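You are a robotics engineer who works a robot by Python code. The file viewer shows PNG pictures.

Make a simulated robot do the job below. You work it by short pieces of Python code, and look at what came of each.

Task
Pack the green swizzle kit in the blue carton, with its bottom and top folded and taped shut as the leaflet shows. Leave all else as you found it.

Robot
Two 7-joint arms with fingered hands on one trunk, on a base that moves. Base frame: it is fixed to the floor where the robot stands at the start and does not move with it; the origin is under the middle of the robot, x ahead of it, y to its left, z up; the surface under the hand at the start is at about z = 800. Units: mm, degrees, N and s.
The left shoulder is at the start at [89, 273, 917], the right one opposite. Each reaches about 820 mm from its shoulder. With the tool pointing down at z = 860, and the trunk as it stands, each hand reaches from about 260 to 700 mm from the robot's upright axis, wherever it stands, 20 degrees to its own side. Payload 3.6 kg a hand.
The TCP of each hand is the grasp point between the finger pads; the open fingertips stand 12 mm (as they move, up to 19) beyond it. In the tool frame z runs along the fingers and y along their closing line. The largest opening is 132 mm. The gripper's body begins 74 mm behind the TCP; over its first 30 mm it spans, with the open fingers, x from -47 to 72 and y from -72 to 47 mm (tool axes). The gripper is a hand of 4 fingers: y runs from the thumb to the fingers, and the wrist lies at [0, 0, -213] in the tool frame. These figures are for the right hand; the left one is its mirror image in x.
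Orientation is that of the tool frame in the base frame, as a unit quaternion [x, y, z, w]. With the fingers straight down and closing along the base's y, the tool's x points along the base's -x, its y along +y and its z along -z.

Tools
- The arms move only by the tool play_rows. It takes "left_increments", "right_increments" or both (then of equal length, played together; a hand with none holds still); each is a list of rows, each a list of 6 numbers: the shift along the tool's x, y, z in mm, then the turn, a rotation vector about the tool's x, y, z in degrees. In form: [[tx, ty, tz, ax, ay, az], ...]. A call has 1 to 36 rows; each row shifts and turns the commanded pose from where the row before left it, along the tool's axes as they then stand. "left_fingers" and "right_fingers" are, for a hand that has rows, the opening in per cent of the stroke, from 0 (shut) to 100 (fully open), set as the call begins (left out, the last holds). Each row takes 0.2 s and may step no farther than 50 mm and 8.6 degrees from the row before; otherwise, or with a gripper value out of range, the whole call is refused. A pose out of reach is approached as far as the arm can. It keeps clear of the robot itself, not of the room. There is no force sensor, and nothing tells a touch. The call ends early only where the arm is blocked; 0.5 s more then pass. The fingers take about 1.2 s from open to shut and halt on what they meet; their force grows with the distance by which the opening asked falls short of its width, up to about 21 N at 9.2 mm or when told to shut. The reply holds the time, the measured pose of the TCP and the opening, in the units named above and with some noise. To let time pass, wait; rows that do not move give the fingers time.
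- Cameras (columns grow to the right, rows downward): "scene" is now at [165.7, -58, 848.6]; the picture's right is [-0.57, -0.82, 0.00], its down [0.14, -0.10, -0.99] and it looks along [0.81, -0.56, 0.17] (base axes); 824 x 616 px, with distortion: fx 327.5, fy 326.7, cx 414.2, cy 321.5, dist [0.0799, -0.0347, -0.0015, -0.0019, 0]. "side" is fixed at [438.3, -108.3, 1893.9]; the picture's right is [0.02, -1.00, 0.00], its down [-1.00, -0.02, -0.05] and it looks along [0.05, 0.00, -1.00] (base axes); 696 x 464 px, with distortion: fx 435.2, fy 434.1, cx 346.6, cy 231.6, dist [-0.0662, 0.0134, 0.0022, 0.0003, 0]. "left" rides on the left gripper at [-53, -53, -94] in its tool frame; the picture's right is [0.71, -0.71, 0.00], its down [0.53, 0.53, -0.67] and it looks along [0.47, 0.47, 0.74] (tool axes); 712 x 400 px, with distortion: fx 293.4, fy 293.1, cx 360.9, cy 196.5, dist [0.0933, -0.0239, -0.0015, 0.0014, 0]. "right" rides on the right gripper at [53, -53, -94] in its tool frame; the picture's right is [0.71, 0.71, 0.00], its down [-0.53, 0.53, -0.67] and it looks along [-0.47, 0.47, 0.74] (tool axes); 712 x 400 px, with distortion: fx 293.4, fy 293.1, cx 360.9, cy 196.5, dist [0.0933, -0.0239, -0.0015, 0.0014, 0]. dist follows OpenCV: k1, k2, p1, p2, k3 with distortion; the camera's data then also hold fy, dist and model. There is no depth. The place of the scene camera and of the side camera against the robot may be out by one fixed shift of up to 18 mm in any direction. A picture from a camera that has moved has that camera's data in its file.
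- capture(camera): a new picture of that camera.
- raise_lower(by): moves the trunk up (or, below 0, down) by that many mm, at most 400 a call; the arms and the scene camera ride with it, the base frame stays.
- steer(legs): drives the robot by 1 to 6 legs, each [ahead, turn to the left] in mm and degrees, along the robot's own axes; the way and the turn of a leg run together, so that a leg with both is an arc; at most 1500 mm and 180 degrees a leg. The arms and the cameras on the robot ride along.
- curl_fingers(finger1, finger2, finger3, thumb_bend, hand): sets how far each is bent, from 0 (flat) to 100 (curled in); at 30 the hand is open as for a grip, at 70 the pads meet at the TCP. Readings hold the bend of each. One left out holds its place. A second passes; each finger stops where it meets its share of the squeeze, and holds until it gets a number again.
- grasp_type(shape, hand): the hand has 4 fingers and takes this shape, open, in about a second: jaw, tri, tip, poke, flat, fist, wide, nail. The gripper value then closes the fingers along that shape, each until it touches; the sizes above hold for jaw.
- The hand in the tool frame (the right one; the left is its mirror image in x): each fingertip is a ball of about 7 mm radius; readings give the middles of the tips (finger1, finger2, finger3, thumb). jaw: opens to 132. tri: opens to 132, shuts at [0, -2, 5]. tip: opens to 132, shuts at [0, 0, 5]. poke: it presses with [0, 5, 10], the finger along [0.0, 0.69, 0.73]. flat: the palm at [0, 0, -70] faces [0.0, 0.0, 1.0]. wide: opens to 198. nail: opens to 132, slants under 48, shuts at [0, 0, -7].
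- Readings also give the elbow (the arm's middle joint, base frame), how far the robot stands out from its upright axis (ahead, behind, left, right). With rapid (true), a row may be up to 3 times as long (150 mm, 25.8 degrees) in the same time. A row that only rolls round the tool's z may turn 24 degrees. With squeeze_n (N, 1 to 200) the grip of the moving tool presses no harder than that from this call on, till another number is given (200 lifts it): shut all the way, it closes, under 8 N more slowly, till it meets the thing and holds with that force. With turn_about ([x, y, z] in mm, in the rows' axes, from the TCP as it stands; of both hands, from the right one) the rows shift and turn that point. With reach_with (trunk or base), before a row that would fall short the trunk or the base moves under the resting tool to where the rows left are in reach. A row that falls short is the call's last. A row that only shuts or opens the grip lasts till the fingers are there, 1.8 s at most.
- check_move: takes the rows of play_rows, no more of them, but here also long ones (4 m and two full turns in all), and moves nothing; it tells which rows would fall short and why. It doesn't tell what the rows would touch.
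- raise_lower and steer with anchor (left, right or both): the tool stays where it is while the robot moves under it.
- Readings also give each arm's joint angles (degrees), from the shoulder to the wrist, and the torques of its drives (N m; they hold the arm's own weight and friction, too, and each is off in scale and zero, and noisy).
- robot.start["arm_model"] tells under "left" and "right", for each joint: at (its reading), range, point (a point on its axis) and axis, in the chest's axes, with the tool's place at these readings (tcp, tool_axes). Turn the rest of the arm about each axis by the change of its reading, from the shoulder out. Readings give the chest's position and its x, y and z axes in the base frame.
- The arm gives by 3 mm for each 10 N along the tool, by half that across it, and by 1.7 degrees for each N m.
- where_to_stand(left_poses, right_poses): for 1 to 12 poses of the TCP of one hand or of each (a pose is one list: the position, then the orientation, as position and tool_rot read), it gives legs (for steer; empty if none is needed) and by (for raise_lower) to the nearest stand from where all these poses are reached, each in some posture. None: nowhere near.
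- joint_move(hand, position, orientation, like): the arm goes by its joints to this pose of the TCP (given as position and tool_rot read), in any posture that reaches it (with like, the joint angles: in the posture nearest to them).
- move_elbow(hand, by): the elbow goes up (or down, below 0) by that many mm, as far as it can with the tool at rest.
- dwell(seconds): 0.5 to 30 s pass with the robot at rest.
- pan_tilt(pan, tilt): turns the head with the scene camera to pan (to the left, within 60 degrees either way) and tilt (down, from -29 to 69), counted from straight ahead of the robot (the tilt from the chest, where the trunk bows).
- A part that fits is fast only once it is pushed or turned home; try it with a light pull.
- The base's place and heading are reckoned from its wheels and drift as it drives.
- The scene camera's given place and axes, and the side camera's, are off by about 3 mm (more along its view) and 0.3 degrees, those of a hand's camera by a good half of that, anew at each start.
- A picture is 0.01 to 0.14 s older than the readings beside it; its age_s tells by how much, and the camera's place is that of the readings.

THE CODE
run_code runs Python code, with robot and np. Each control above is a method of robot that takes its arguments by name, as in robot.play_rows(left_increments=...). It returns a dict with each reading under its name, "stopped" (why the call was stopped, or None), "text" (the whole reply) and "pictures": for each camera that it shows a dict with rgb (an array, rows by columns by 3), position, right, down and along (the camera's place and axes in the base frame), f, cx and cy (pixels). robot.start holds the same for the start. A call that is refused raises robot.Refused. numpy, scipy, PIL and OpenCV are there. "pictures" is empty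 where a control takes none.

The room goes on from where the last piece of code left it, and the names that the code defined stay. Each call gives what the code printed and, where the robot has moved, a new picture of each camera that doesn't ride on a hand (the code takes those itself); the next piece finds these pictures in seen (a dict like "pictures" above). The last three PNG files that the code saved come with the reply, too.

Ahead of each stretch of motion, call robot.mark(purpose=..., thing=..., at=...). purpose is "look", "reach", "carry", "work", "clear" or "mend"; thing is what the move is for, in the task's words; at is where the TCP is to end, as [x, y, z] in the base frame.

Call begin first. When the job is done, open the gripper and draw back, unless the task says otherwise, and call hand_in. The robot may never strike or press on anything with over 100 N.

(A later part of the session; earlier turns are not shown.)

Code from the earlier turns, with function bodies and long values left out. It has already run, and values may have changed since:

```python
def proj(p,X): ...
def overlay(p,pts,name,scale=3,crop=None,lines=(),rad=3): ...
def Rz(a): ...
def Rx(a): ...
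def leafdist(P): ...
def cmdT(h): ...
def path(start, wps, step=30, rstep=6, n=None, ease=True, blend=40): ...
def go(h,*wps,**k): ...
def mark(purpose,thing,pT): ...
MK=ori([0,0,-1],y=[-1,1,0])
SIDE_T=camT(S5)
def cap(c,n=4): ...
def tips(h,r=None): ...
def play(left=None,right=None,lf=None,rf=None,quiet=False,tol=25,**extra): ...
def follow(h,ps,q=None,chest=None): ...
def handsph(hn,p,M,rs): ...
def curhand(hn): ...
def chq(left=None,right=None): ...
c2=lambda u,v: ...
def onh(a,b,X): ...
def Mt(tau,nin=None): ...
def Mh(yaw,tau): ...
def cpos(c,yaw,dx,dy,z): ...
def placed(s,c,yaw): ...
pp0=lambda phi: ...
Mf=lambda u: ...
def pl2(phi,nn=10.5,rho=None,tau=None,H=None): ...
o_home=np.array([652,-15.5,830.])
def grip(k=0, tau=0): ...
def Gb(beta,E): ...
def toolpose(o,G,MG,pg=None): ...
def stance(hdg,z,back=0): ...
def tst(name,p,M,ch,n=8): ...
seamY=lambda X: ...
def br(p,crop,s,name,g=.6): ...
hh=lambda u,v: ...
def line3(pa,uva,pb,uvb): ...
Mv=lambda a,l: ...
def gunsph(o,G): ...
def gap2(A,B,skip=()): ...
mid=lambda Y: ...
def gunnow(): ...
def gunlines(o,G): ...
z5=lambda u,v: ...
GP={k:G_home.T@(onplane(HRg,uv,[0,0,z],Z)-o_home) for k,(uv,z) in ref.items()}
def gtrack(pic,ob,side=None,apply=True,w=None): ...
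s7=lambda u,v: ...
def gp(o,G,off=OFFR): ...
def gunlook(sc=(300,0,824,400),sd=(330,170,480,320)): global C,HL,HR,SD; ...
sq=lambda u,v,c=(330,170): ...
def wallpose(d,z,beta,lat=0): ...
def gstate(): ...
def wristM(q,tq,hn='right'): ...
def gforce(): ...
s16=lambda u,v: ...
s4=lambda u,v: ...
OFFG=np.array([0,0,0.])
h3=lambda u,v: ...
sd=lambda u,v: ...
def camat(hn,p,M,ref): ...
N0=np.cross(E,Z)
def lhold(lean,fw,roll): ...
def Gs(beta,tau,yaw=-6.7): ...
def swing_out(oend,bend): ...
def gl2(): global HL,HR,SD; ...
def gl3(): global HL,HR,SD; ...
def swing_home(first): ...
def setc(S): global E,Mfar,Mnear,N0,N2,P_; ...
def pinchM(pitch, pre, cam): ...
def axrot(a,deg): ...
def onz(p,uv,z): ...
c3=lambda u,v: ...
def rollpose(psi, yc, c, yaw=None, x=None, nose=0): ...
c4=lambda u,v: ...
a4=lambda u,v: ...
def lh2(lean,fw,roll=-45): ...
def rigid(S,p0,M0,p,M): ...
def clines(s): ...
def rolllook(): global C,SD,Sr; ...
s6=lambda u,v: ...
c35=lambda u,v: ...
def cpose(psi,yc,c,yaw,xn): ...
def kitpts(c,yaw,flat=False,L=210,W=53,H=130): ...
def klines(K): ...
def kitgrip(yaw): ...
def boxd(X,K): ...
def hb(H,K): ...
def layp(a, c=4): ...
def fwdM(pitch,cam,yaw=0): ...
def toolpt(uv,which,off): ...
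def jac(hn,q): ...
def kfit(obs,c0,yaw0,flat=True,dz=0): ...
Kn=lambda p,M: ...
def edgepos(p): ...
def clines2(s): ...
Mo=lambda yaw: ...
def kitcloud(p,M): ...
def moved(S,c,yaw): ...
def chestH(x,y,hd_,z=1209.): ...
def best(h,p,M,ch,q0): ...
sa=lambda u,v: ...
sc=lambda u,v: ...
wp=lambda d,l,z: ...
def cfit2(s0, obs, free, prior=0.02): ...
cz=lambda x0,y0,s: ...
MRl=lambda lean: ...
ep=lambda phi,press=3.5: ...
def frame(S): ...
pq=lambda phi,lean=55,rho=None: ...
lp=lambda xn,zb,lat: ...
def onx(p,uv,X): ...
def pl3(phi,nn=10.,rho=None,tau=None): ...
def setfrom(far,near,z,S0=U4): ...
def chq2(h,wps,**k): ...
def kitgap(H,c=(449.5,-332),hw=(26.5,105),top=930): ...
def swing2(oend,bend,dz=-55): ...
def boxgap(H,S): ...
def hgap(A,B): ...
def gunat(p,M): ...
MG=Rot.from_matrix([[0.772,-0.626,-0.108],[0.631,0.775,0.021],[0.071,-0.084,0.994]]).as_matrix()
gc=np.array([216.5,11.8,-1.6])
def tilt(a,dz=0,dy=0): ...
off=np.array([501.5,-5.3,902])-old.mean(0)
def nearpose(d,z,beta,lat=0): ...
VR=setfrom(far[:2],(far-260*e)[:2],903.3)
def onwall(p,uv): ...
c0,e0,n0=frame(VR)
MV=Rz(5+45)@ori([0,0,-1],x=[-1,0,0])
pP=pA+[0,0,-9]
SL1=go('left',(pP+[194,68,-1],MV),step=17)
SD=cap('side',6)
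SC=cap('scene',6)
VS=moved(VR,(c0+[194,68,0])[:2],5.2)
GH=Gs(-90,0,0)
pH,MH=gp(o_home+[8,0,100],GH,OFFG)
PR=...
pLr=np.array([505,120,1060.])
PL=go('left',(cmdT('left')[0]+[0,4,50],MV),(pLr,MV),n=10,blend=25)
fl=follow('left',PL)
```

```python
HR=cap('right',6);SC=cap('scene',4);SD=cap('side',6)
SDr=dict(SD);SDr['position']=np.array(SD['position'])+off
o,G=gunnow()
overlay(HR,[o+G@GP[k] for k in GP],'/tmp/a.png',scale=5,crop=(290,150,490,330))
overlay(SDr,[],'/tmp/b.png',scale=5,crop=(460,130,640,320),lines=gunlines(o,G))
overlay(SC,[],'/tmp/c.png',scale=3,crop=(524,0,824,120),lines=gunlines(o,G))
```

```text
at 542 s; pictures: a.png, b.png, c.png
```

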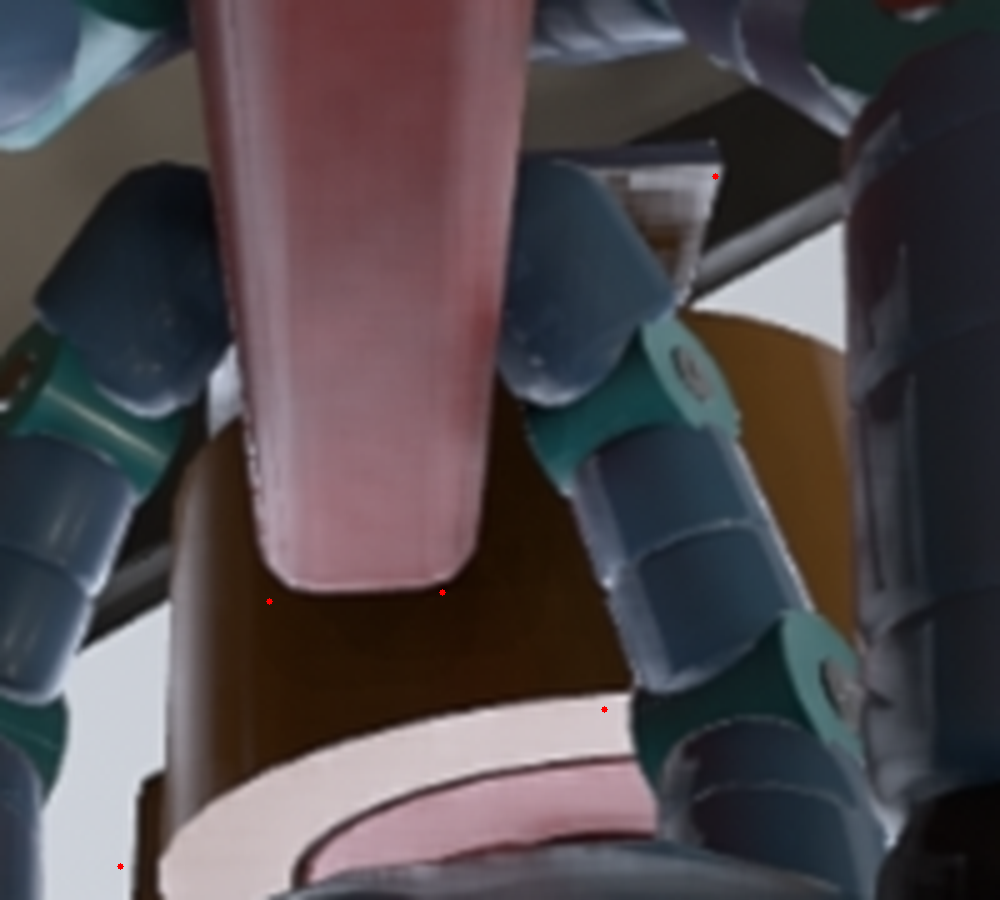

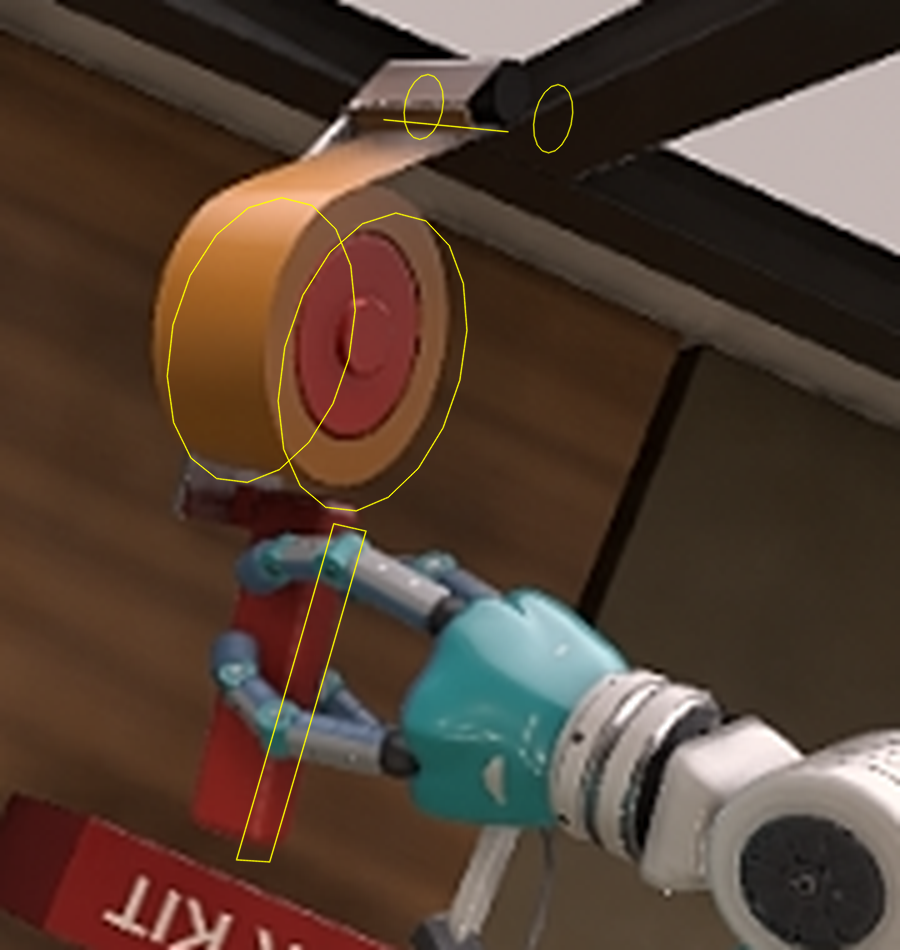

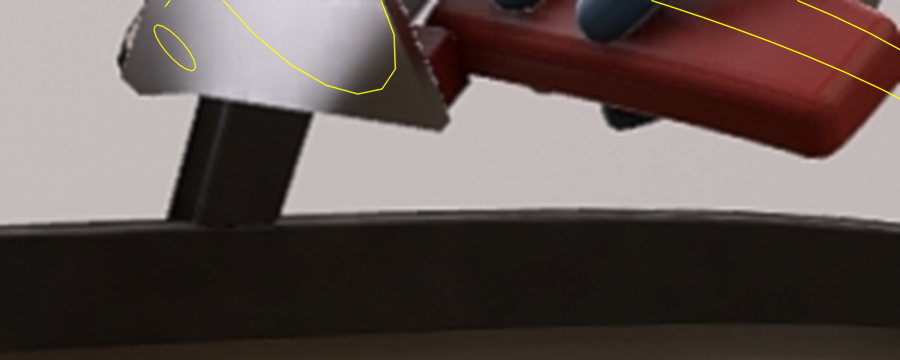

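```python
pH=pH+[0,0,15]
PR=go('right',(np.array([600,-240,1025.]),Gs(-50,16,-1)@MG),(pH+[0,0,22],Gs(-84,0,0)@MG),(pH,Rx(3)@MH),step=30,rstep=7,blend=25)
pLr=np.array([515,110,1060.])
PL=go('left',(cmdT('left')[0]+[0,4,50],MV),(pLr,MV),n=10,blend=25)
assert chq(left=PL,right=PR).startswith('every')
mark('carry','tape gun back to its place',pH)
play(left=PL,right=PR,lf=100)
HR=cap('right',6);SC=cap('scene',4);SD=cap('side',6)
SDr=dict(SD);SDr['position']=np.array(SD['position'])+off
o,G=gunnow();print(o,G)
overlay(HR,[o+G@GP[k] for k in GP],'/tmp/a.png',scale=5,crop=(290,150,490,330))
overlay(SDr,[],'/tmp/b.png',scale=6,crop=(390,140,560,300),lines=gunlines(o,G))
overlay(SC,[],'/tmp/c.png',scale=3,crop=(424,80,824,300),lines=gunlines(o,G))
```

```text
t 546.9 stopped None []
left T [ 514.25  109.53 1059.  ] x [-0.64, -0.76, -0.0] y [-0.76, 0.64, 0.0] z [0.0, 0.0, -1.0] w 131.7 jaw [30.0, 30.0, 30.0, 30.0]
   err [-0.75 -0.47 -1.  ] [ 0.16 -0.02 -0.09] q [99.0, 20.4, -78.1, 70.1, -80.1, 88.5, 25.3] elb [ 364.45  360.04 1276.7 ] leaf 144 tq [14.39, 4.69, 4.81, -1.23, -0.03, 0.04, 0.07]
right T [ 646.16 -225.58  944.  ] x [-0.65, -0.76, -0.05] y [-0.76, 0.64, 0.11] z [-0.05, 0.11, -0.99] w 30.8 jaw [63.0, 61.0, 63.0, 61.0]
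   err [-0.8   0.46 -0.55] [-0.18 -0.08 -0.06] q [65.1, 42.0, -44.5, 48.6, 73.8, -94.2, -122.1] elb [ 374.32 -308.2  1153.2 ] leaf 459 tq [17.74, 7.68, 5.14, 2.57, 0.54, 0.02, -0.06]
chest [  35.85   86.09 1209.2 ] heading 3.9
[659.39 -15.33 954.83] [[-0.   -1.    0.  ]
 [-1.    0.    0.05]
 [-0.05 -0.   -1.  ]]
at 547 s; pictures: scene, side, a.png, b.png, c.png
```

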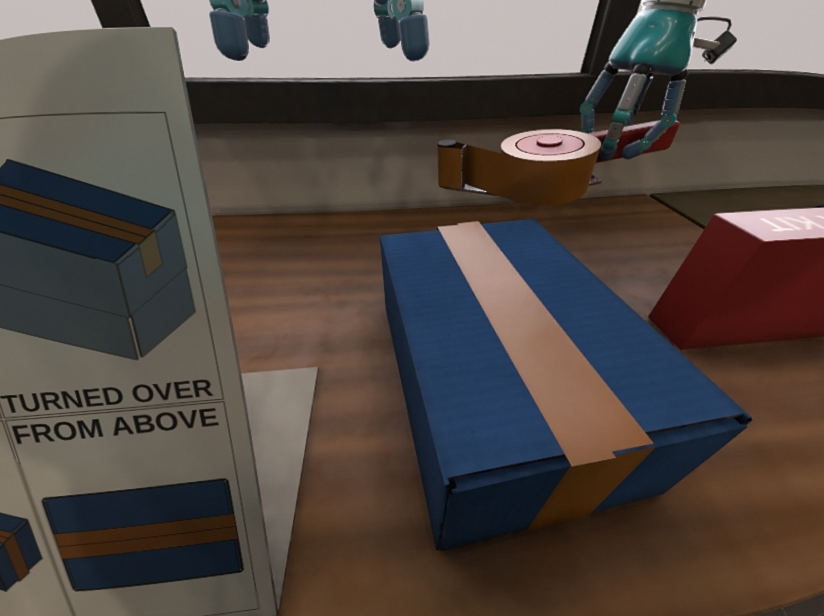

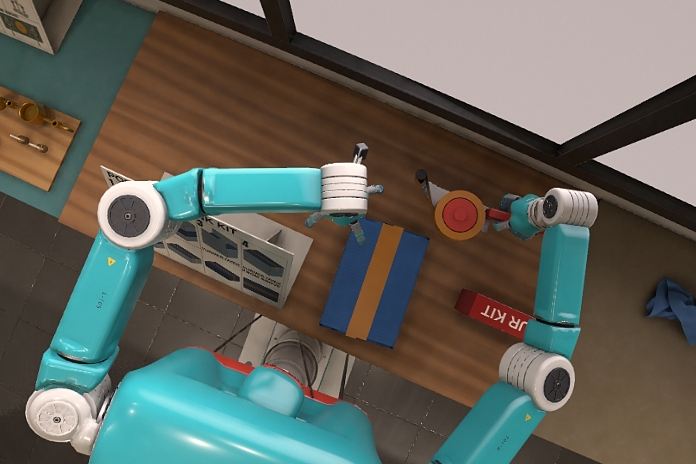

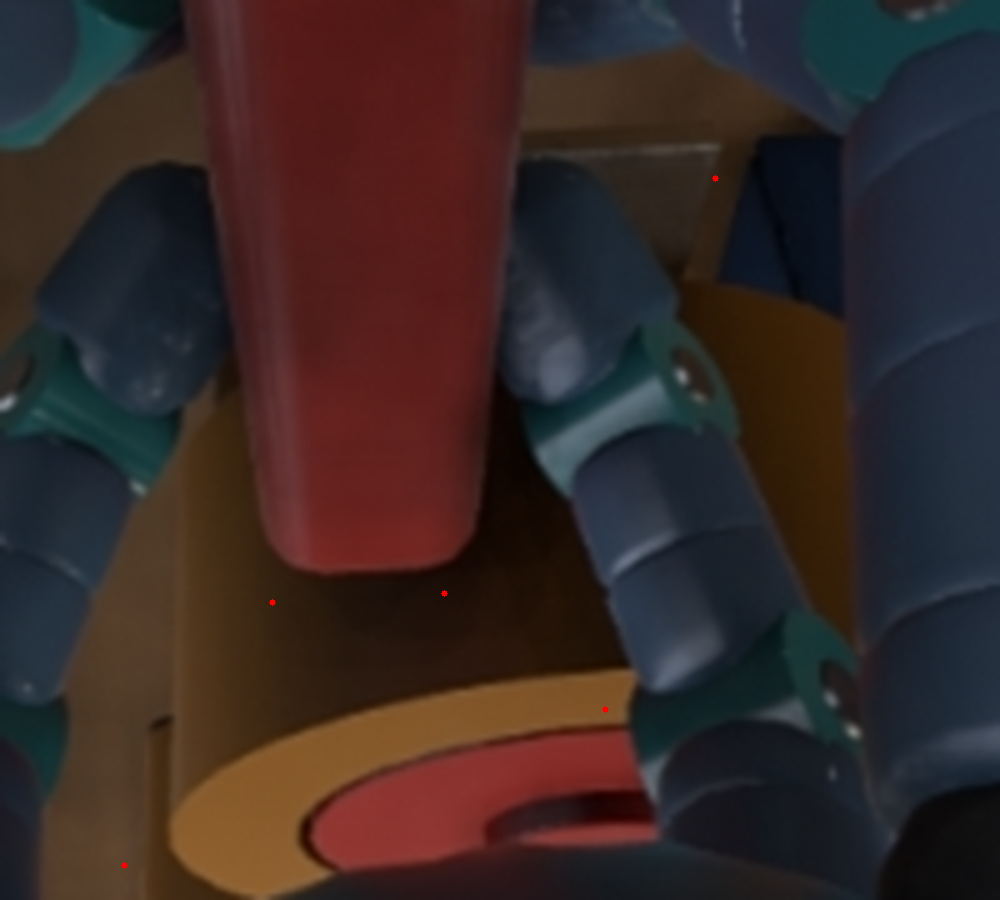

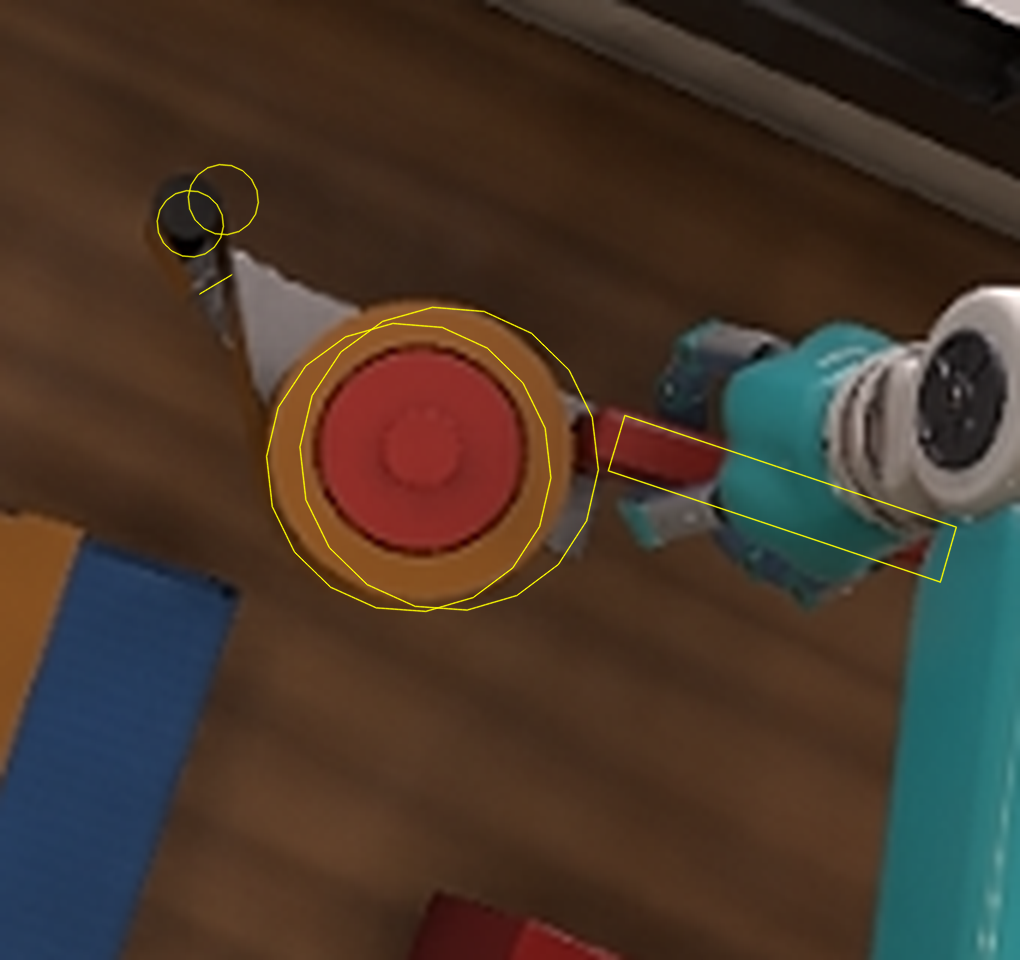

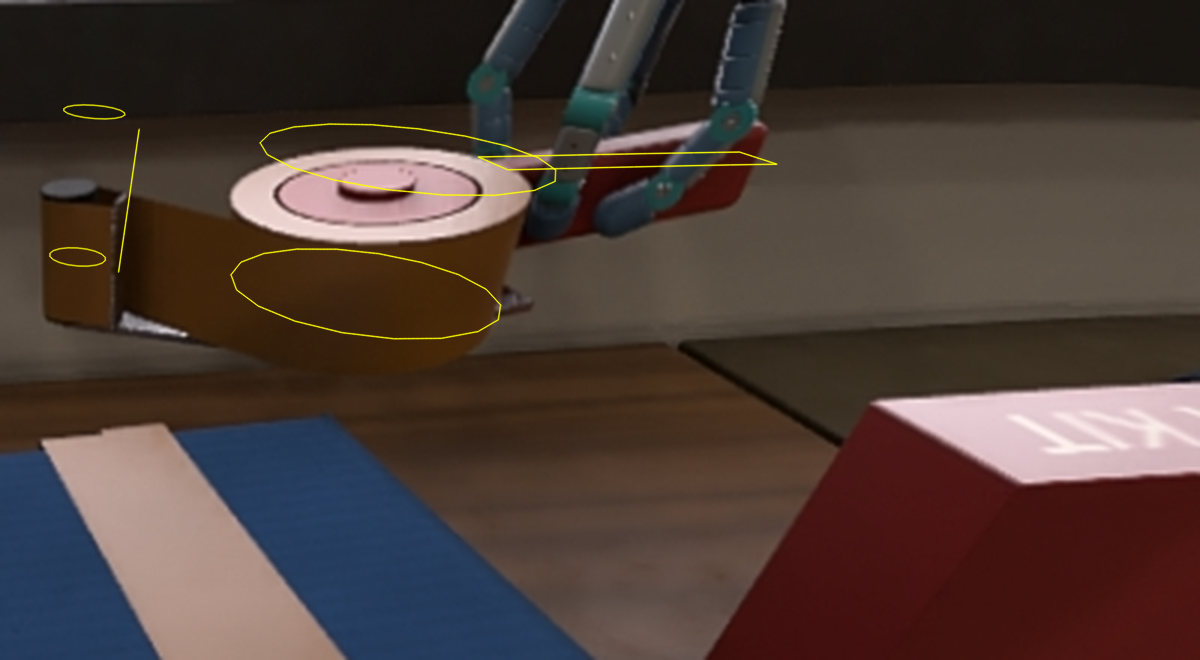

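```python
d6=cz(390,140,6);c3=cz(424,80,3)
o,G=gtrack(HR,dict(plate=z5(720,140),hl=z5(300,572),hr=z5(455,568),apex=z5(630,670)),side=[(SDr,[0,0,-27],d6(187,207)),(SDr,[111,50,-27],d6(421,447)),(SC,[0,0,-27],c3(69,188))],apply=True)
print(o,G)
pD,MD=gp(o_home+[1,0,0],GH,OFFG);print(pD,MD.round(2),gc)
# where was the gun at the very start?
print(proj(SIDE_T,np.array([[652,-15.5,857],[602,-126.5,856]])))
im0=robot.start['pictures']['side']
overlay({**SIDE_T,'rgb':im0['rgb']},[[652,-15.5,857],[602,-126.5,856]],'/tmp/a.png',scale=4,crop=(300,130,560,360),lines=gunlines(o_home,GH)+klines(kitpts((449.5,-108),0)))
```

```text
in hand rot [ 4.5 10.6 -0.5] shift [-0.5  3.6  1. ] res [-0.5  1.6 -0.8  0.5  0.5 -0.6 -0.5 -0.7  0.7  0.1 -0.2  1.9  1.3  0.5]
[659.45 -12.26 927.43] [[-0.02 -1.    0.03]
 [-1.    0.01 -0.08]
 [ 0.08 -0.03 -1.  ]]
[ 642.92 -229.64  829.48] [[-0.64 -0.77 -0.08]
 [-0.76  0.62  0.19]
 [-0.1   0.18 -0.98]] [214.14  10.08   0.52]
[[415.67 186.77]
 [449.91 224.55]]
at 547 s; pictures: a.png
```

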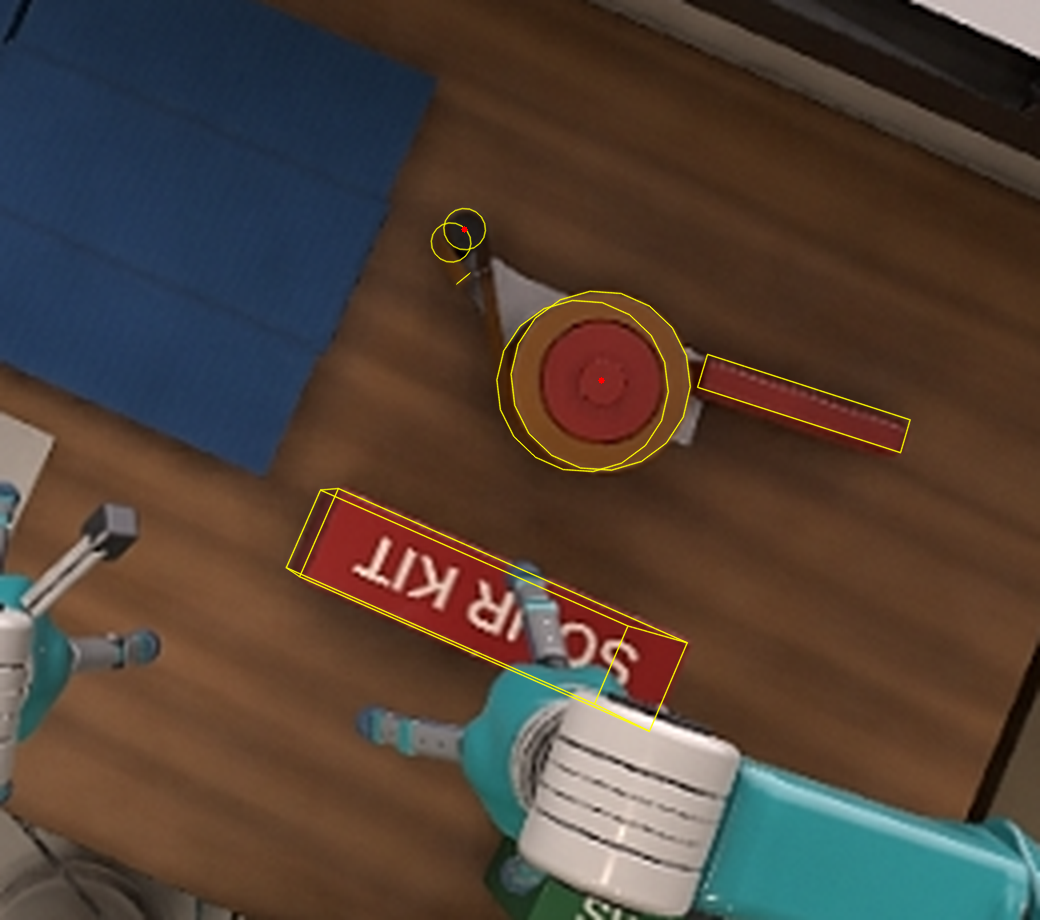

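```python
pD,MD=gp(np.array([651,-17.5,830.]),GH,OFFG);MD=Rx(-2.5)@MD;pD[2]=830.5
PR=go('right',(pD+[5,0,45],MD),(pD+[0,0,8],MD),step=20,blend=15);PR+=path(PR[-1],[(pD,MD)],n=3)
print(len(PR),chq(right=PR),[boxgap(gunat(*x),VR)[0] for x in PR])
assert chq(right=PR).startswith('every')
mark('carry','tape gun back to its place',pD)
play(right=PR)
HR=cap('right',6);SC=cap('scene',4);SD=cap('side',6)
overlay(SD,[],'/tmp/b.png',scale=6,crop=(390,140,560,300),lines=gunlines(o_home,GH))
overlay(SC,[],'/tmp/c.png',scale=3,crop=(424,100,824,320),lines=gunlines(o_home+off,GH))
br(HR,(290,150,490,330),5,'/tmp/a.png')
```

```text
10 every row is in reach [22, 22, 21, 21, 20, 18, 17, 17, 17, 17]
t 549.4 stopped None []
right T [ 641.96 -231.23  830.3 ] x [-0.64, -0.77, -0.07] y [-0.77, 0.62, 0.16] z [-0.08, 0.15, -0.99] w 30.4 jaw [63.0, 61.0, 63.0, 61.0]
   err [ 1.05  0.41 -0.2 ] [ 0.23 -0.05  0.03] q [61.8, 31.6, -44.7, 26.2, 72.3, -82.3, -136.9] elb [ 374.38 -263.78 1111.7 ] leaf 424 tq [17.0, 7.14, 3.03, 2.83, 0.33, -0.22, -0.04]
chest [  35.81   86.18 1209.2 ] heading 3.9
at 549 s; pictures: scene, side, b.png, c.png, a.png
```

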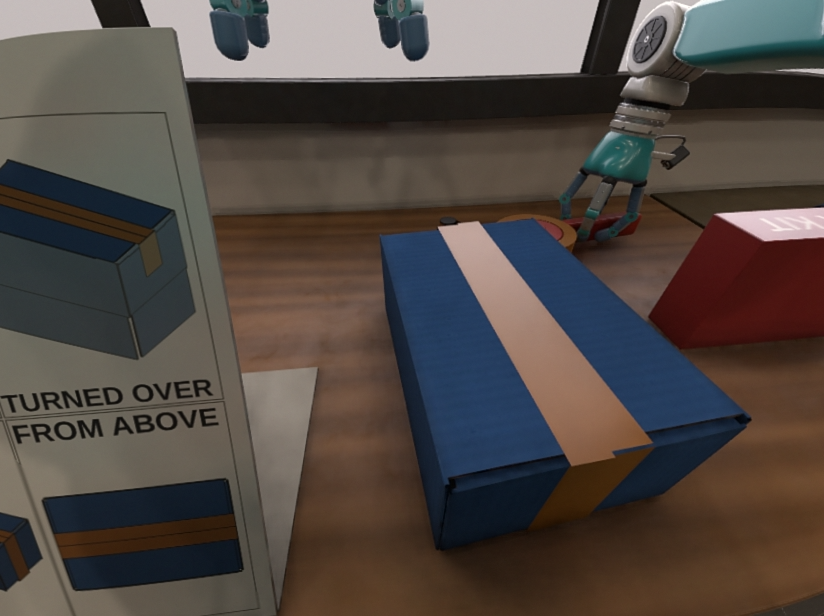

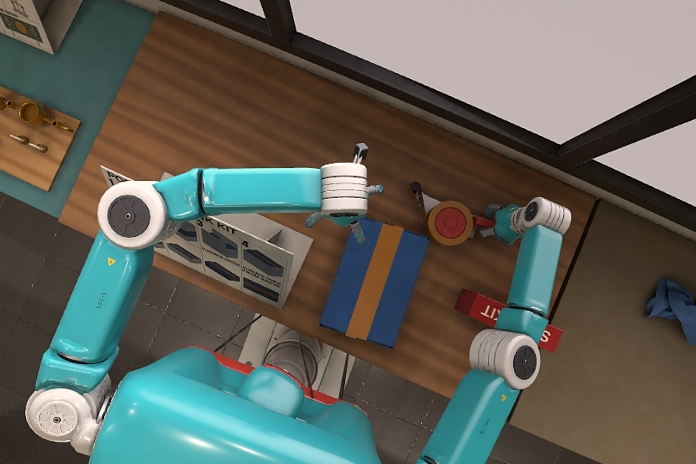

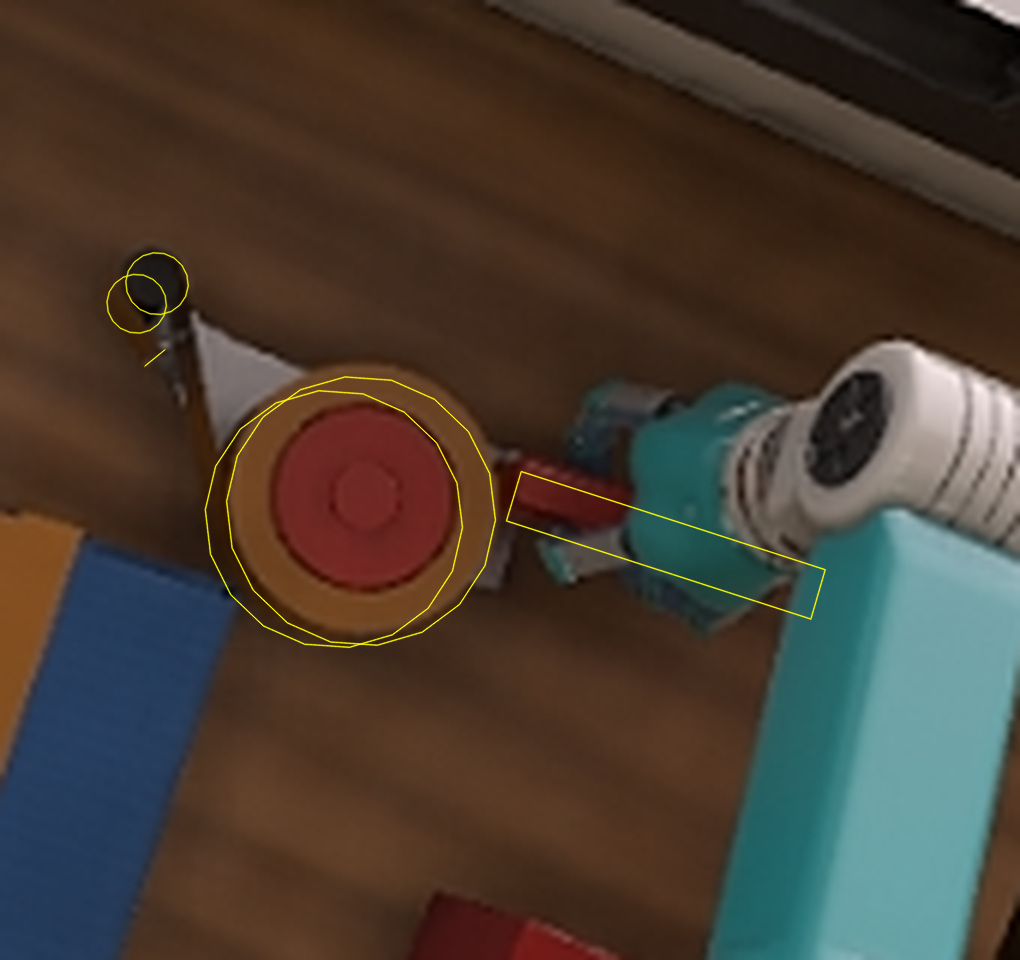

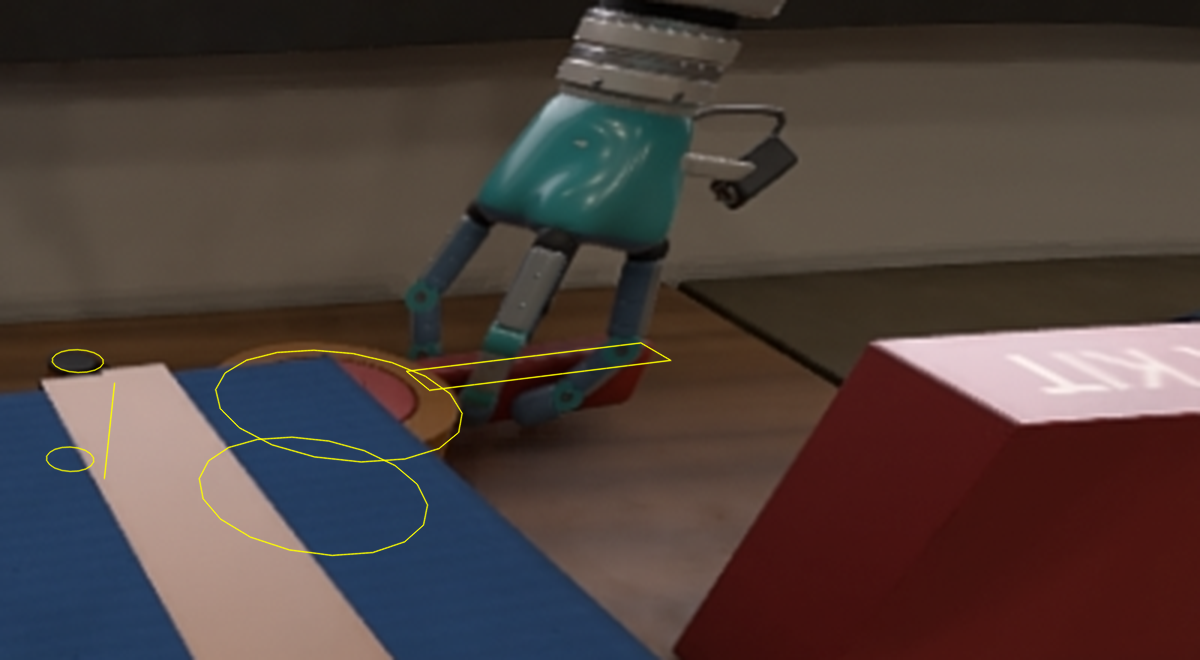

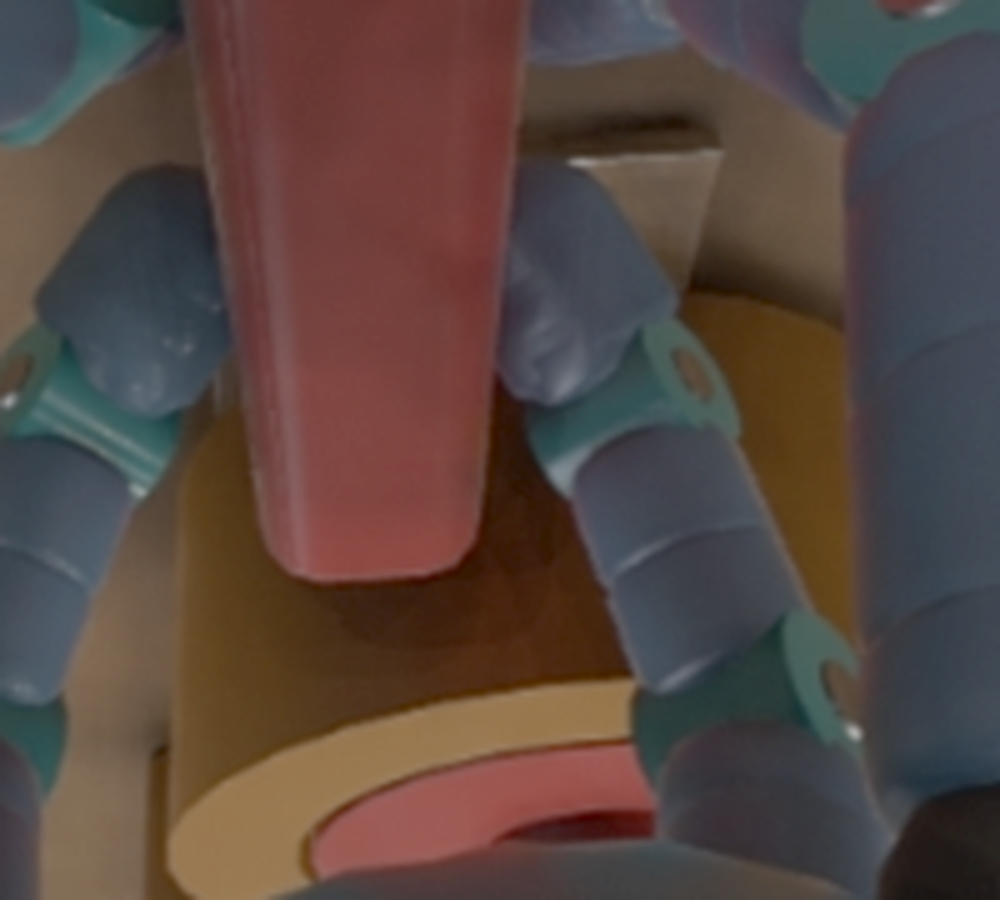

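```python
MP=Rz(5.2)@MK
pS=np.r_[(c0+N0*(87+50+11))[:2],872.]
p0,M0=cmdT('right')
R1=[(p0-[0,0,1.5],M0)]*4
R2=path(R1[-1],[(p0+[-4,2,70],M0),(np.array([530,-178,968.]),MP),(pS+[6,0,85],MP),(pS,MP)],step=28,rstep=6,blend=28)
R3=path(R2[-1],[(pS-N0*66,MP)],step=9)
print(len(R2),len(R3),chq(right=R1+R2),chq(right=R2[::2]+R3))
Gh=gunsph(o_home+[4,0,0],GH);HLf=curhand('left')
for (p,M),a in zip(R2+R3[-1:],follow('right',R2+R3[-1:])):
    H=handsph('right',p,M,43);print(p.round(),hgap(H,Gh),kitgap(H),boxgap(H,VR),hgap(H,HLf)[0],a[0].round())
```

```text
16 9 every row is in reach every row is in reach
[ 640. -231.  840.] (10, 'f4.0', 'handle') (115, 'f2.4') (116, 'f2.4') 272 [  62.   33.  -45.   29.   72.  -84. -135.]
[ 639. -231.  864.] (12, 'f4.0', 'handle') (114, 'f2.4') (115, 'f2.4') 271 [  61.   36.  -44.   37.   73.  -87. -131.]
[ 635. -229.  889.] (28, 'f4.0', 'handle') (110, 'f2.4') (113, 'f2.2') 267 [  60.   39.  -44.   45.   73.  -90. -126.]
[ 621. -222.  909.] (44, 'f4.0', 'handle') (102, 'f1.4') (104, 'f2.2') 252 [  58.   43.  -43.   56.   73.  -93. -120.]
[ 601. -212.  923.] (58, 'f3.0', 'roll') (83, 'f1.3') (91, 'f2.1') 234 [  56.   46.  -42.   68.   73.  -95. -112.]
[ 579. -202.  937.] (62, 'f3.0', 'hub') (63, 'f1.2') (82, 'f2.0') 217 [  54.   49.  -42.   78.   73.  -97. -105.]
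[ 557. -191.  951.] (72, 'f3.0', 'hub') (47, 'f1.1') (76, 'f2.0') 202 [ 53.  51. -42.  87.  73. -99. -98.]
[ 534. -182.  962.] (87, 'f3.0', 'hub') (34, 'f1.0') (73, 'f2.0') 187 [  52.   52.  -41.   95.   73. -102.  -92.]
[ 509. -175.  965.] (100, 'f3.0', 'roll') (28, 'f1.0') (68, 'f3.0') 177 [  51.   54.  -41.  102.   74. -103.  -87.]
[ 482. -170.  963.] (105, 'f3.0', 'roll') (28, 'f1.0') (62, 'f3.0') 169 [  48.   55.  -40.  109.   74. -103.  -83.]
[ 455. -166.  960.] (116, 'f3.0', 'roll') (29, 'f1.0') (55, 'f3.0') 165 [  46.   57.  -40.  115.   74. -104.  -78.]
[ 432. -162.  953.] (124, 'f3.0', 'roll') (32, 'f1.0') (46, 'f3.0') 164 [  43.   57.  -40.  120.   74. -103.  -75.]
[ 421. -161.  934.] (120, 'f3.0', 'roll') (27, 'f4.2') (31, 'f3.0') 168 [  41.   57.  -41.  122.   71. -102.  -74.]
[ 419. -161.  907.] (109, 'f3.0', 'roll') (22, 'f4.3') (19, 'f3.2') 161 [ 38.  56. -43. 121.  67. -99. -75.]
[ 417. -161.  883.] (101, 'f3.1', 'roll') (18, 'f4.4') (13, 'f3.3') 157 [ 36.  55. -45. 119.  64. -97. -76.]
[ 416. -161.  872.] (99, 'f3.2', 'roll') (18, 'f4.4') (11, 'f3.4') 156 [ 35.  55. -46. 119.  63. -95. -77.]
[410. -95. 872.] (98, 'f4.2', 'roll') (45, 'cam') (-9, 'f2.3') 95 [  40.   45.  -50.  117.   60. -100.  -69.]
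at 549 s; pictures: scene, side
```

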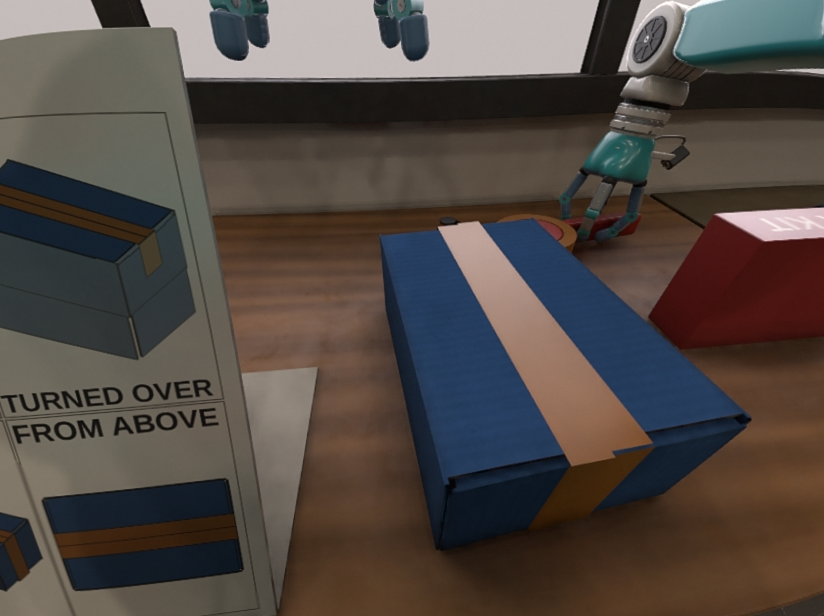

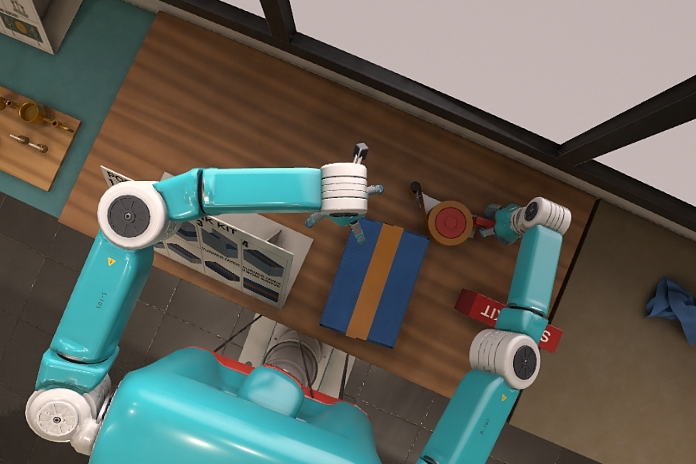

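```python
mark('clear','tape gun',R2[2][0])
play(right=R1,rf=54,quiet=True)
mark('reach','carton (to push it off the red kit\'s spot)',pS)
assert chq(right=R2+R3).startswith('every')
play(right=R2+R3);print(tips('right'))
HL=cap('left',6);SC=cap('scene',6);SD=cap('side',6)
VS=moved(VR,(c0-N0*55)[:2],5.2)
lf_=[[[250,162.5,804],[437,162.5,804],[437,300,804]]]
overlay(HL,[],'/tmp/a.png',scale=2,lines=clines2(VS)[:6]+lf_)
overlay(SD,[],'/tmp/b.png',scale=5,crop=(270,170,480,370),lines=clines2(VS)[:2]+lf_+klines(kitpts((449.5,-108),0)))
overlay(SC,[],'/tmp/c.png',scale=2,crop=(200,150,760,616),lines=clines2(VS)[:6]+lf_)
```

```text
t 555.9 stopped None []
right T [410.21 -95.75 871.8 ] x [-0.64, -0.77, -0.0] y [-0.77, 0.64, 0.0] z [-0.0, 0.0, -1.0] w 71.3 jaw [48.0, 49.0, 49.0, 48.0]
   err [-0.05 -0.66 -0.2 ] [0.09 0.07 0.07] q [44.5, 48.0, -55.6, 118.2, 63.2, -95.3, -66.0] elb [ 305.97 -364.61 1069.8 ] leaf 258 tq [10.84, 3.46, 4.79, 3.21, 0.14, 0.45, -0.06]
chest [  35.24   86.48 1207.6 ] heading 3.8
[[ 383.27 -127.84  866.38]
 [ 377.1   -70.18  866.98]
 [ 437.04  -63.31  866.12]
 [ 443.15 -123.39  867.22]]
at 556 s; pictures: scene, side, a.png, b.png, c.png
```

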